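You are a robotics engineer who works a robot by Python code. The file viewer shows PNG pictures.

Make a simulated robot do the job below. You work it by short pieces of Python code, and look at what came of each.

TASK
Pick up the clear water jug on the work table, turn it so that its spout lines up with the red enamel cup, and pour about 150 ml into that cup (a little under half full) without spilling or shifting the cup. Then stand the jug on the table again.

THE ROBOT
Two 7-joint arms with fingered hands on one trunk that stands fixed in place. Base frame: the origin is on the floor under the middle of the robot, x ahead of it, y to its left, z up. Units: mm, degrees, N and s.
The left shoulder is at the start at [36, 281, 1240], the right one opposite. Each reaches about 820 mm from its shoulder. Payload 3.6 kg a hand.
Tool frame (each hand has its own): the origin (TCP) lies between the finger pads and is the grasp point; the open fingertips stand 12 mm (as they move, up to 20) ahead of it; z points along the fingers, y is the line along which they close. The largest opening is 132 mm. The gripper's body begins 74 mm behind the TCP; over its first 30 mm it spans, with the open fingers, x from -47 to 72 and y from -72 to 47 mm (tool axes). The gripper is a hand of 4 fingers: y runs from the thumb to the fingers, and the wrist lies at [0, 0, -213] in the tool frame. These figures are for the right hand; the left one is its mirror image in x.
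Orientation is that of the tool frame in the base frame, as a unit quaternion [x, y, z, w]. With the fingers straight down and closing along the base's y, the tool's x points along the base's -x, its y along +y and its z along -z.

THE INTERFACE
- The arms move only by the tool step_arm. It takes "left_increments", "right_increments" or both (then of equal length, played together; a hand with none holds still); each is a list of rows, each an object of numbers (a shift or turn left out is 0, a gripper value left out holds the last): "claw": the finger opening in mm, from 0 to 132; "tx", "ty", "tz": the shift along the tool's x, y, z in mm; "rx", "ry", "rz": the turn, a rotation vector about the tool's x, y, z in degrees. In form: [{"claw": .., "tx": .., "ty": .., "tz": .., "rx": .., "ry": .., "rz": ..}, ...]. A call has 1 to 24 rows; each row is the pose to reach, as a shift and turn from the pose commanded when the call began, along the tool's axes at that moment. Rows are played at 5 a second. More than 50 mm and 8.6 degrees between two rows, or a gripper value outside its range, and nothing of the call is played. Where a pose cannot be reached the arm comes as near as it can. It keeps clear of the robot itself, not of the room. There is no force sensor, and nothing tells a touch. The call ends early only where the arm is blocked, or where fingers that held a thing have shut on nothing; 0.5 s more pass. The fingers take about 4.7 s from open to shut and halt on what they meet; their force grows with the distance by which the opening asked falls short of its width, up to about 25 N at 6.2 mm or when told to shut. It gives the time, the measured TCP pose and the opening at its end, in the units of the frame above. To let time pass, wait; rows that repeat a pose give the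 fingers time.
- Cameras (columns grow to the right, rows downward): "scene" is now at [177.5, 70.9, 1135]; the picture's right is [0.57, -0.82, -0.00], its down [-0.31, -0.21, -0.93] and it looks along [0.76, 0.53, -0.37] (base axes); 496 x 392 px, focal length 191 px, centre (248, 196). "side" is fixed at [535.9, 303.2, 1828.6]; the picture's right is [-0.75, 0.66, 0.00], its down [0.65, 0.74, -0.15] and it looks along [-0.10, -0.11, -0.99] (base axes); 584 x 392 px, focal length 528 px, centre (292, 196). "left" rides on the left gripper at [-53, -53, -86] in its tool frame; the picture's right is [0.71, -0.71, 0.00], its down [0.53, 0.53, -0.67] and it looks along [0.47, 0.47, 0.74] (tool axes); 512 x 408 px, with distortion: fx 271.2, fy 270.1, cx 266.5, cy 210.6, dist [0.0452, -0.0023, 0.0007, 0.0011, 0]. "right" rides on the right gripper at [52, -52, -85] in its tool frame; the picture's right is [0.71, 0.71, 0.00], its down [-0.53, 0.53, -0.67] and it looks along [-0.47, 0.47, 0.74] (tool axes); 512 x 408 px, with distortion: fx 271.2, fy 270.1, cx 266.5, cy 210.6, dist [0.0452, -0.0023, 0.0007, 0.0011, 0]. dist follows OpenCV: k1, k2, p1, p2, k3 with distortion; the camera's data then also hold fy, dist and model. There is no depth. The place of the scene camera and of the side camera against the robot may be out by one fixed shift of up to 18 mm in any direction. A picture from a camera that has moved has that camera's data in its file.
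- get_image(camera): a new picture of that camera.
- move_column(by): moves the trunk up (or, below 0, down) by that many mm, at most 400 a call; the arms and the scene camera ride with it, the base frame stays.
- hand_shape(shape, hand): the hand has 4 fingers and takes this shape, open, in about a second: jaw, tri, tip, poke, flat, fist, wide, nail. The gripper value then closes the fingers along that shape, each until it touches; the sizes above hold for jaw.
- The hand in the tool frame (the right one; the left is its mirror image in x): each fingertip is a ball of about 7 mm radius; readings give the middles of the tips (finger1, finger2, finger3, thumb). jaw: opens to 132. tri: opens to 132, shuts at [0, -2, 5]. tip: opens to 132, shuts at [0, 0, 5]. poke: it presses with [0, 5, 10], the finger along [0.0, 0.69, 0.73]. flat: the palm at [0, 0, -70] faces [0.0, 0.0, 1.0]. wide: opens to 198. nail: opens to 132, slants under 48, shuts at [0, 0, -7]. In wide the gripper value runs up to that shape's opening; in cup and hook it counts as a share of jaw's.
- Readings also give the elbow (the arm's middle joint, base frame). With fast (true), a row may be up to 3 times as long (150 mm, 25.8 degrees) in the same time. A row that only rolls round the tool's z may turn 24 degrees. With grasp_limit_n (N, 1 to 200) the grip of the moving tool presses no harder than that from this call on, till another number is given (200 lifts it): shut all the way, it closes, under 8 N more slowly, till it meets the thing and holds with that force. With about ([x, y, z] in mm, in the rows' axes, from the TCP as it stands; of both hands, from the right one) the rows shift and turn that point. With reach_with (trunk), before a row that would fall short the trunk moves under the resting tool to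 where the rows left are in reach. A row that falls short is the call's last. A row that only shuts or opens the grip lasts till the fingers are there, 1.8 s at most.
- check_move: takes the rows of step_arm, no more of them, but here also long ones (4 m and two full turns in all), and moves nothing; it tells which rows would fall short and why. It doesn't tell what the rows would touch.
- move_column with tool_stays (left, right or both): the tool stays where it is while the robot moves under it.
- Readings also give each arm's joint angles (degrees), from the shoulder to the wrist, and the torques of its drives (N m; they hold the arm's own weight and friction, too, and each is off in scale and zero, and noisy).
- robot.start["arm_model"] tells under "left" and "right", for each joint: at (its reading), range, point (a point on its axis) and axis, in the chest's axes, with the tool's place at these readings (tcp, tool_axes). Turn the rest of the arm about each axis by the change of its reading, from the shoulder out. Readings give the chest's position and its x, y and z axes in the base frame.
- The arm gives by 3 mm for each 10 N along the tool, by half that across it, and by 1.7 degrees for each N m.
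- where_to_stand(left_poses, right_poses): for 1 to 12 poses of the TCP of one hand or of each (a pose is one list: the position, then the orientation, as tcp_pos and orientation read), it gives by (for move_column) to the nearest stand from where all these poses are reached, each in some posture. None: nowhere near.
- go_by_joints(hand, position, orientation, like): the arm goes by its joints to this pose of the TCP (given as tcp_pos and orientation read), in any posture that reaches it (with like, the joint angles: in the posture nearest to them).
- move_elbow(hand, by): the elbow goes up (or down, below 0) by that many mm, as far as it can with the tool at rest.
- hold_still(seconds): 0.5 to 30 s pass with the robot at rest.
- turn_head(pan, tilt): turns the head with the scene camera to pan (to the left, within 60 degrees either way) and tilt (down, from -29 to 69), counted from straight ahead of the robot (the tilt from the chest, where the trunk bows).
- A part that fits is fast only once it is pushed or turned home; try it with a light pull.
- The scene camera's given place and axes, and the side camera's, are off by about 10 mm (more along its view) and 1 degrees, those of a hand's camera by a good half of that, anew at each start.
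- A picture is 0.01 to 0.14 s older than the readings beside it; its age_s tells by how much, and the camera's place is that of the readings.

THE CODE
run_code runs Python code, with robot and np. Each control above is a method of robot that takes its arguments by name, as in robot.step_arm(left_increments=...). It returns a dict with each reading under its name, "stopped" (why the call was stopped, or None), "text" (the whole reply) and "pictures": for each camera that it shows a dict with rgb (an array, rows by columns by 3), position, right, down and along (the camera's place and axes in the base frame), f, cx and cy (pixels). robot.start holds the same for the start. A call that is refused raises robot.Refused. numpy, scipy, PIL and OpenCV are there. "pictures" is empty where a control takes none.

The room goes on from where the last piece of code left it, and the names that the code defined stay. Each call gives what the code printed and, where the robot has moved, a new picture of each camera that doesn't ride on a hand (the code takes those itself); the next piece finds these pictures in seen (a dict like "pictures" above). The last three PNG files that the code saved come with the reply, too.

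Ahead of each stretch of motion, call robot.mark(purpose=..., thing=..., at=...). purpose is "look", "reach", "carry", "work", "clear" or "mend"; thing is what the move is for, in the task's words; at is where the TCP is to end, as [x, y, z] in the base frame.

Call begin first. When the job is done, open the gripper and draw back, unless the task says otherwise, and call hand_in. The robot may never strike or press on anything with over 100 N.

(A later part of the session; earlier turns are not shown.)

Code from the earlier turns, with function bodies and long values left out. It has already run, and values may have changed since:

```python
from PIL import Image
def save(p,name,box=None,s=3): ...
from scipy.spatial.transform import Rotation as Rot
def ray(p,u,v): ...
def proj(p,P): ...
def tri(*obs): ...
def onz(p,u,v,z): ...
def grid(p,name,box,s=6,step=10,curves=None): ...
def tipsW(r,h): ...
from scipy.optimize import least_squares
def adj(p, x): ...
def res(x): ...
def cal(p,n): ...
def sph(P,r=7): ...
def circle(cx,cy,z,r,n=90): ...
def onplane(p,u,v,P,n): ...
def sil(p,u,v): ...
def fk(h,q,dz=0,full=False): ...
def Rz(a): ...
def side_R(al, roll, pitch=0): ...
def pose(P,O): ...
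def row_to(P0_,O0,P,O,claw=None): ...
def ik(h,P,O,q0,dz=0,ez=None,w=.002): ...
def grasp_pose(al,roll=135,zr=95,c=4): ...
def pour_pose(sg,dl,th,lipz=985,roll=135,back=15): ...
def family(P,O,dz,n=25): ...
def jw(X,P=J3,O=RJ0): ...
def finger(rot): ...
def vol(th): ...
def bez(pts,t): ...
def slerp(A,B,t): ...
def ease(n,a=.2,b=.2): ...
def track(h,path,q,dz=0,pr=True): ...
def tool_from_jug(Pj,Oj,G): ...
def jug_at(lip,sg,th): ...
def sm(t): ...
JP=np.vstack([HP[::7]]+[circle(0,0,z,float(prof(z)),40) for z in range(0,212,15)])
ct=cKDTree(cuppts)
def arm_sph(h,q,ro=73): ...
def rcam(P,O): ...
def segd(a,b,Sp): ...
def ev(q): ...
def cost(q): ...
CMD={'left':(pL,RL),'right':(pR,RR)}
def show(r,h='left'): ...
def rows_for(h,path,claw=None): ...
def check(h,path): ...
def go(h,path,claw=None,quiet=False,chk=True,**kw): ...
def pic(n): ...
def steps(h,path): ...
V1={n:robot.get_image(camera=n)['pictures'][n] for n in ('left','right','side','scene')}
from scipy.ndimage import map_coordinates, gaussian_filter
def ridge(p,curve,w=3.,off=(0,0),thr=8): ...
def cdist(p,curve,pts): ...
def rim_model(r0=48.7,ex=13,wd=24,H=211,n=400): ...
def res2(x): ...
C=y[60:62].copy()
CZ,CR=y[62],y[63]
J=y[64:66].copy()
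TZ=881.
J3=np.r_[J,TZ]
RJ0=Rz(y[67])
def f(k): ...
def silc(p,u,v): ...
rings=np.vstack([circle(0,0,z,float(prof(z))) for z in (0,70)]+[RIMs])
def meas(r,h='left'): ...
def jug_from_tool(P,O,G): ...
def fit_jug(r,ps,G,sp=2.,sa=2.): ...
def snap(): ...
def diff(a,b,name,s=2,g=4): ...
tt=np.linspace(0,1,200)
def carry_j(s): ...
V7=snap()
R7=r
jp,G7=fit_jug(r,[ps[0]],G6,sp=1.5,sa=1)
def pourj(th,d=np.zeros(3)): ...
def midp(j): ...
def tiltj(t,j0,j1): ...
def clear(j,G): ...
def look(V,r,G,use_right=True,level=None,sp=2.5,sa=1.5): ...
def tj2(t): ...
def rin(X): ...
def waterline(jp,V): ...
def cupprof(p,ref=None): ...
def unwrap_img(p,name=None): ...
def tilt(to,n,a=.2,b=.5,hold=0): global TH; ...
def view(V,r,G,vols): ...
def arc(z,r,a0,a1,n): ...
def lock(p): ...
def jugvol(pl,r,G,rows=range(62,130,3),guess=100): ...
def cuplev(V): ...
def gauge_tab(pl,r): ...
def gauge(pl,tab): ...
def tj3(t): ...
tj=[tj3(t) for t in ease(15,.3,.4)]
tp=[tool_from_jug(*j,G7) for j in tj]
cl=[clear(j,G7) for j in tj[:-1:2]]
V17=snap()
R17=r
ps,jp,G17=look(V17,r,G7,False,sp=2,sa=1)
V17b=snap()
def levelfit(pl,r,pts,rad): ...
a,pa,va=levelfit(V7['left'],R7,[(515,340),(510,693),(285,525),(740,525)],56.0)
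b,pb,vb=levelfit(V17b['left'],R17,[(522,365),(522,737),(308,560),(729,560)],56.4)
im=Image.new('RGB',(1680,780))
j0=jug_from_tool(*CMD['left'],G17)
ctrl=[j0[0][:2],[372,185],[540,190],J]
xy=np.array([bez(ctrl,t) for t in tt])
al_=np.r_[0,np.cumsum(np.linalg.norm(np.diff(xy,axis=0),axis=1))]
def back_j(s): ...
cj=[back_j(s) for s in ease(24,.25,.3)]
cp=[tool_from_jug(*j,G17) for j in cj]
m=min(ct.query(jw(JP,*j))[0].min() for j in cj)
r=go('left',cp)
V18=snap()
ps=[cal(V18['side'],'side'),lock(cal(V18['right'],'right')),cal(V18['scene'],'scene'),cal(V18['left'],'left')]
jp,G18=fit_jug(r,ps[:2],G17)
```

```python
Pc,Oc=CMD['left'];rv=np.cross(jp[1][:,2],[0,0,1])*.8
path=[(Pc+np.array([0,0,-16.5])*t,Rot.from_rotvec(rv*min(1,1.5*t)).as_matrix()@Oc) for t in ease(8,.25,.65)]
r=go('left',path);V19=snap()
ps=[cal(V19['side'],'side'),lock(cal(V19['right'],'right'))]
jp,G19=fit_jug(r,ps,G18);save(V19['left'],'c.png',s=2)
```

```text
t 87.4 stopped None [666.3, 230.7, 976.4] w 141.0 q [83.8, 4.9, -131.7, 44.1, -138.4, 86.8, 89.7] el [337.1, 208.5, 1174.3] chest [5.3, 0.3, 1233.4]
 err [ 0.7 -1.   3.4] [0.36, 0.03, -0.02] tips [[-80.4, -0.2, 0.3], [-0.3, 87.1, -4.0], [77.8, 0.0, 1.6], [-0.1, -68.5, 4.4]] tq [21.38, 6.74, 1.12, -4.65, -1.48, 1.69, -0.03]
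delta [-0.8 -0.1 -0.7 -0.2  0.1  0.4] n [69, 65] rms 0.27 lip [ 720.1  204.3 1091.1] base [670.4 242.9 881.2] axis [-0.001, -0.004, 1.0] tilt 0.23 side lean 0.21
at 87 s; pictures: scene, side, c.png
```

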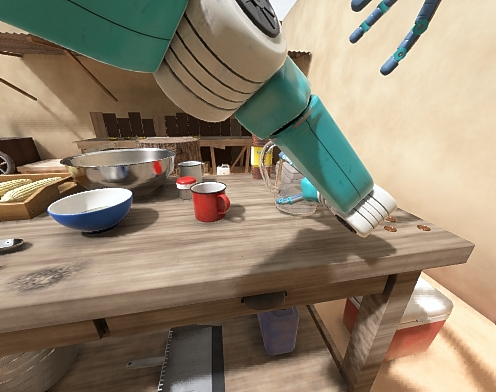

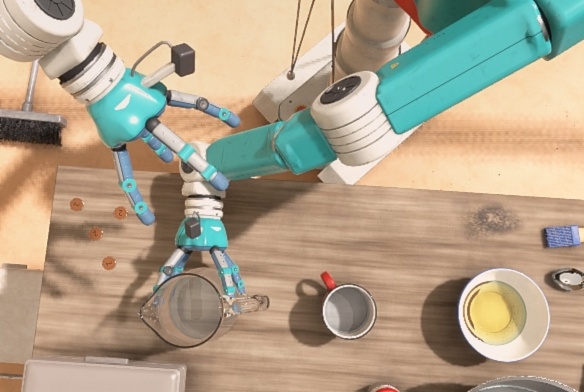

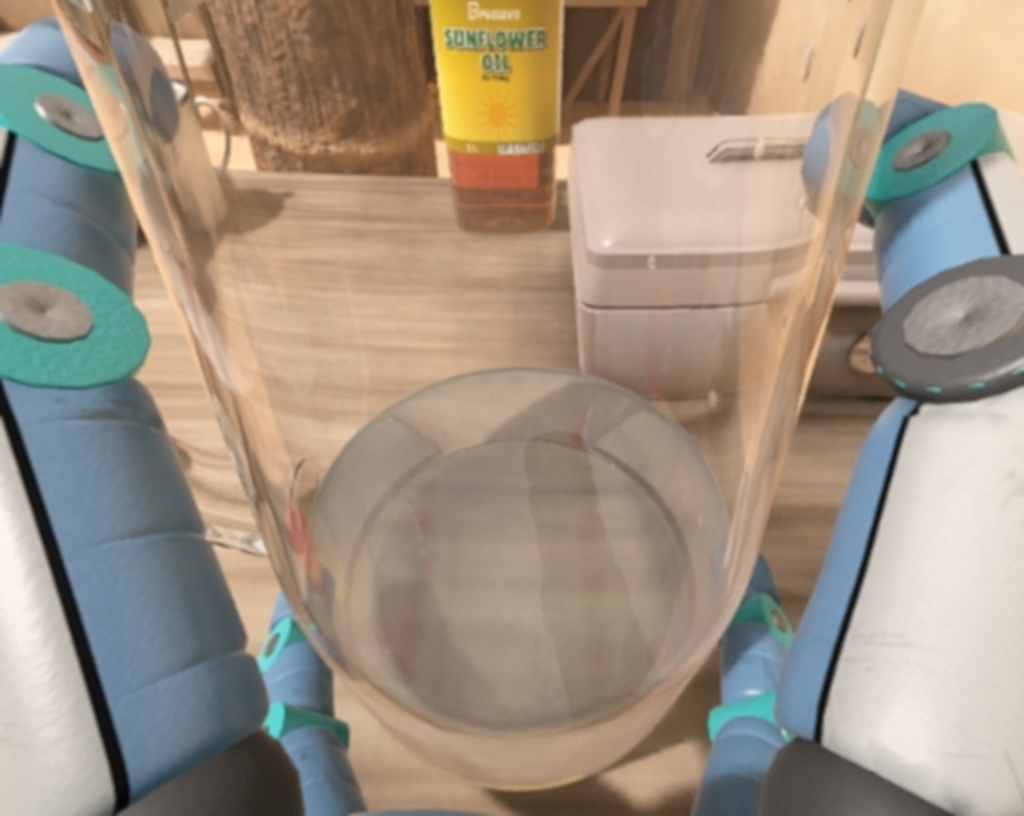

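```python
Pc,Oc=CMD['left'];zb=Oc[:,2]*[1,1,0];PE=Pc-115*zb+[0,0,45]
ret=[(bez([Pc,Pc-70*zb+[0,0,2],PE],t),Oc) for t in ease(10,.4,.3)]
print(check('left',ret))
robot.mark(purpose='clear',thing='clear water jug',at=PE.tolist())
r=go('left',[(Pc,Oc)]+ret,claw=196)
V20=snap();ps=[cal(V20['side'],'side'),lock(cal(V20['right'],'right'))]
P,O=meas(r);fit_jug(r,ps,(jp[1].T@(P-jp[0]),jp[1].T@O))
print(cuplev(V20))
for V in (V1,V20):
    p=cal(V['side'],'side');o=ridge(p,circle(*C,CZ,CR,80),2.5);print('cup',least_squares(lambda v:cdist(p,circle(*v,CZ,CR,300),o),C).x)
save(np.vstack([V1['side']['rgb'][160:],V20['side']['rgb'][160:]]),'a.png',s=2.6);save(V20['left'],'c.png',s=2);save(V20['right'],'b.png',s=2)
```

```text
every row is in reach
t 91.6 stopped None [586.3, 147.9, 1018.1] w 194.4 q [94.4, 3.2, -125.1, 66.3, -132.5, 105.0, 95.4] el [341.3, 178.2, 1225.6] chest [2.7, 0.6, 1235.2]
 err [ 1.  -1.7  0.1] [0.28, -0.05, 0.1] tips [[-104.5, 0.0, -17.2], [-0.4, 103.7, -15.7], [103.9, 0.4, -17.2], [0.5, -104.1, -18.1]] tq [14.47, 4.88, 2.71, -2.25, -0.37, 0.39, -0.07]
delta [ 0.6  0.7 -0.9  0.3  0.  -0.1] n [67, 67] rms 0.27 lip [ 720.5  203.8 1090.2] base [671.5 243.6 880.3] axis [-0.004, -0.009, 1.0] tilt 0.56 side lean 0.55
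[914.5 915.5 914.5 914.  914.5]
cup [499.2 406.3]
cup [499.2 406.3]
at 92 s; pictures: scene, side, a.png, c.png, b.png
```

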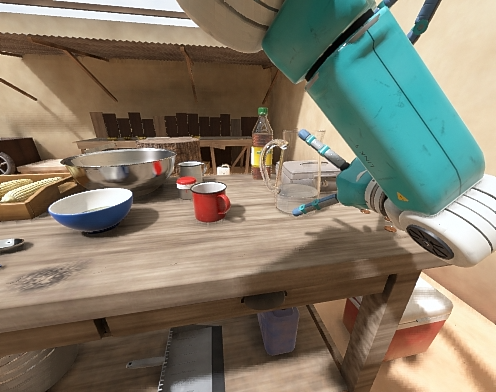

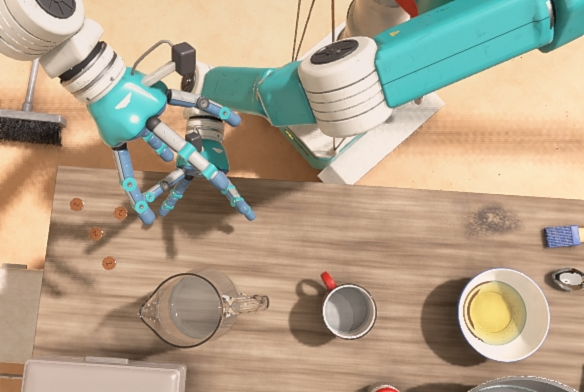

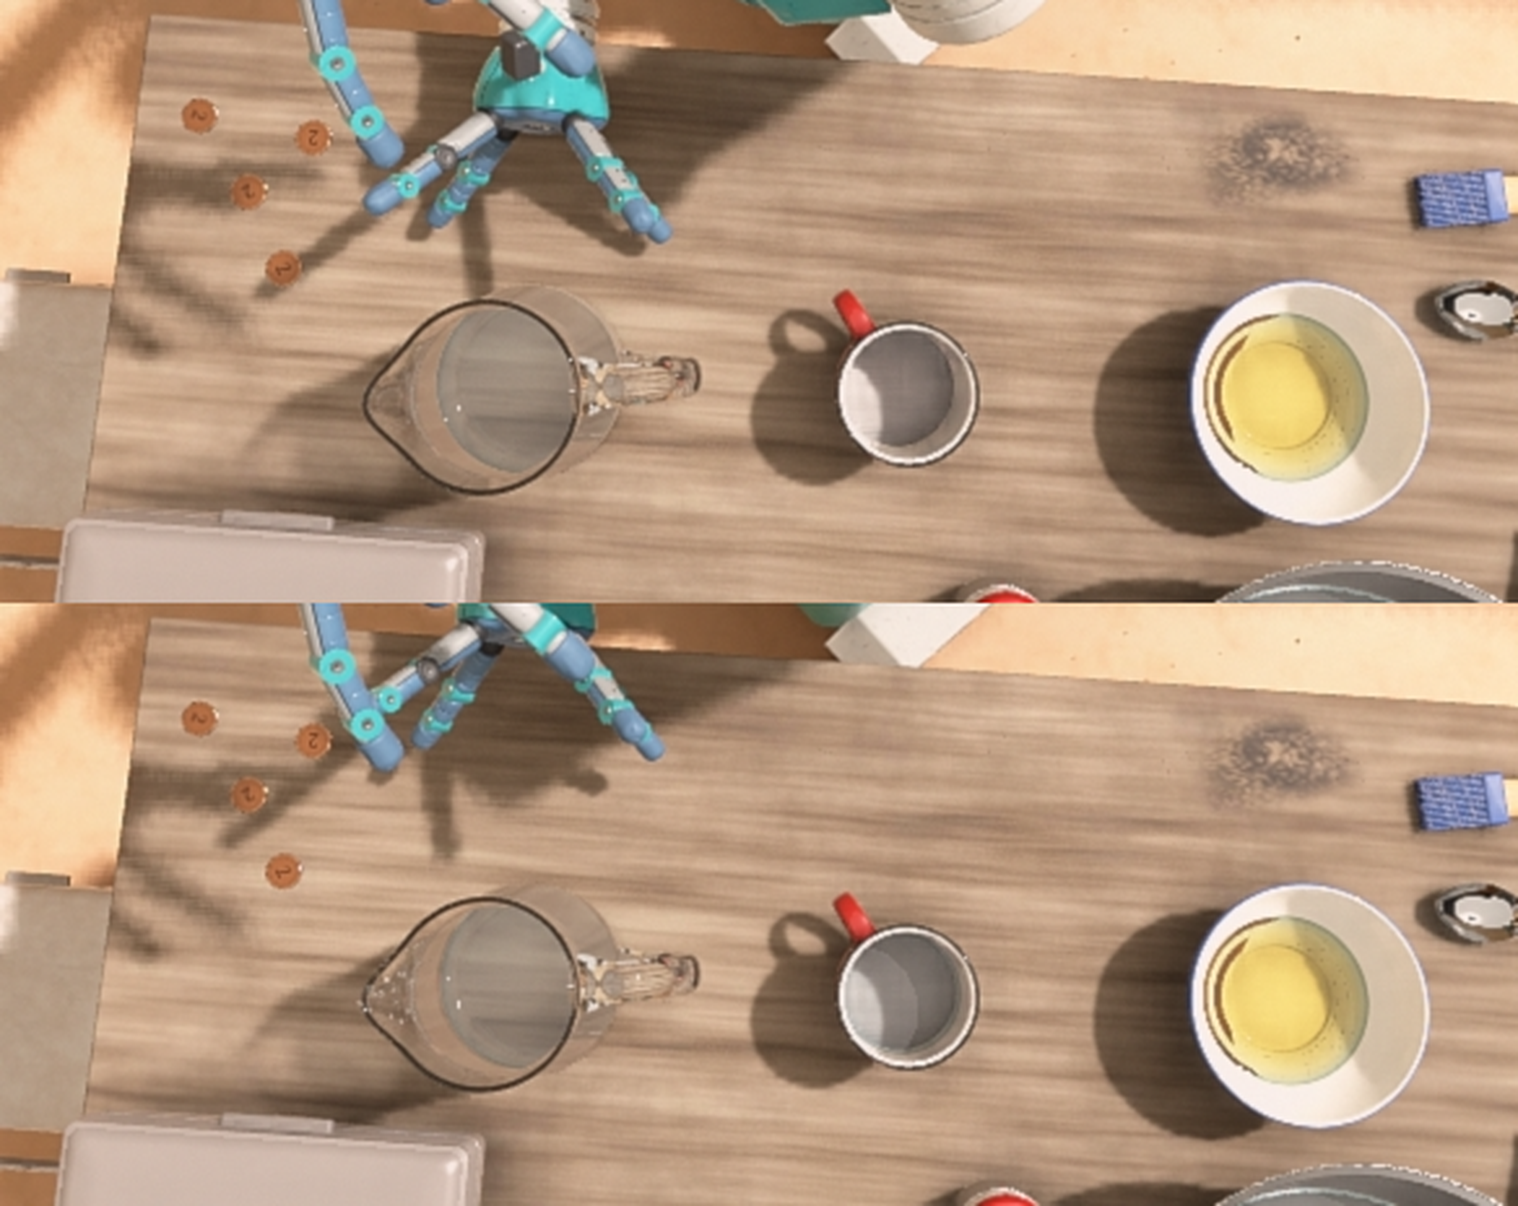

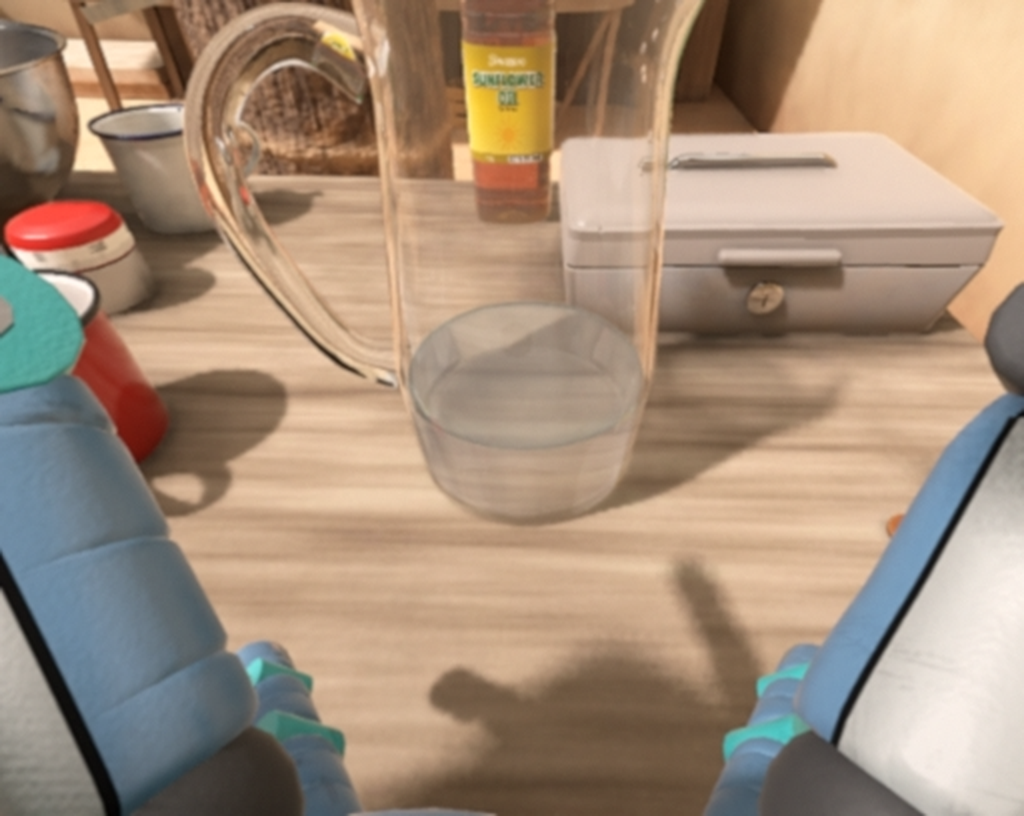

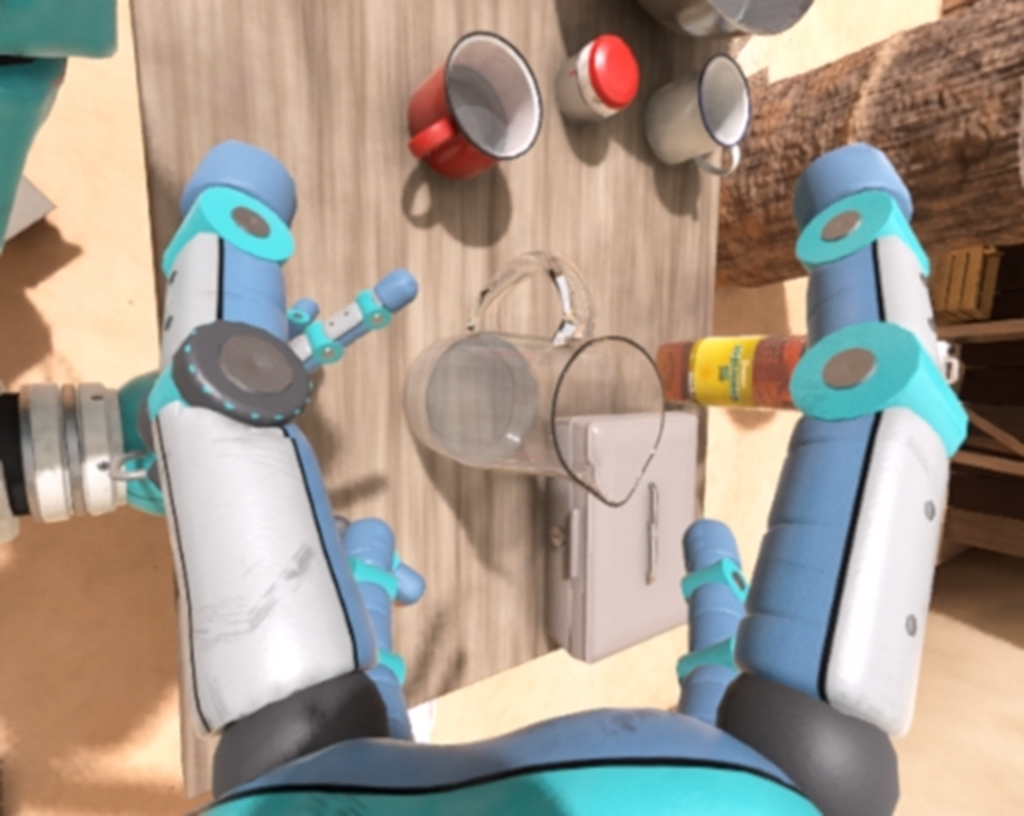

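Request:
hand_in()

```text
Handed in.
```

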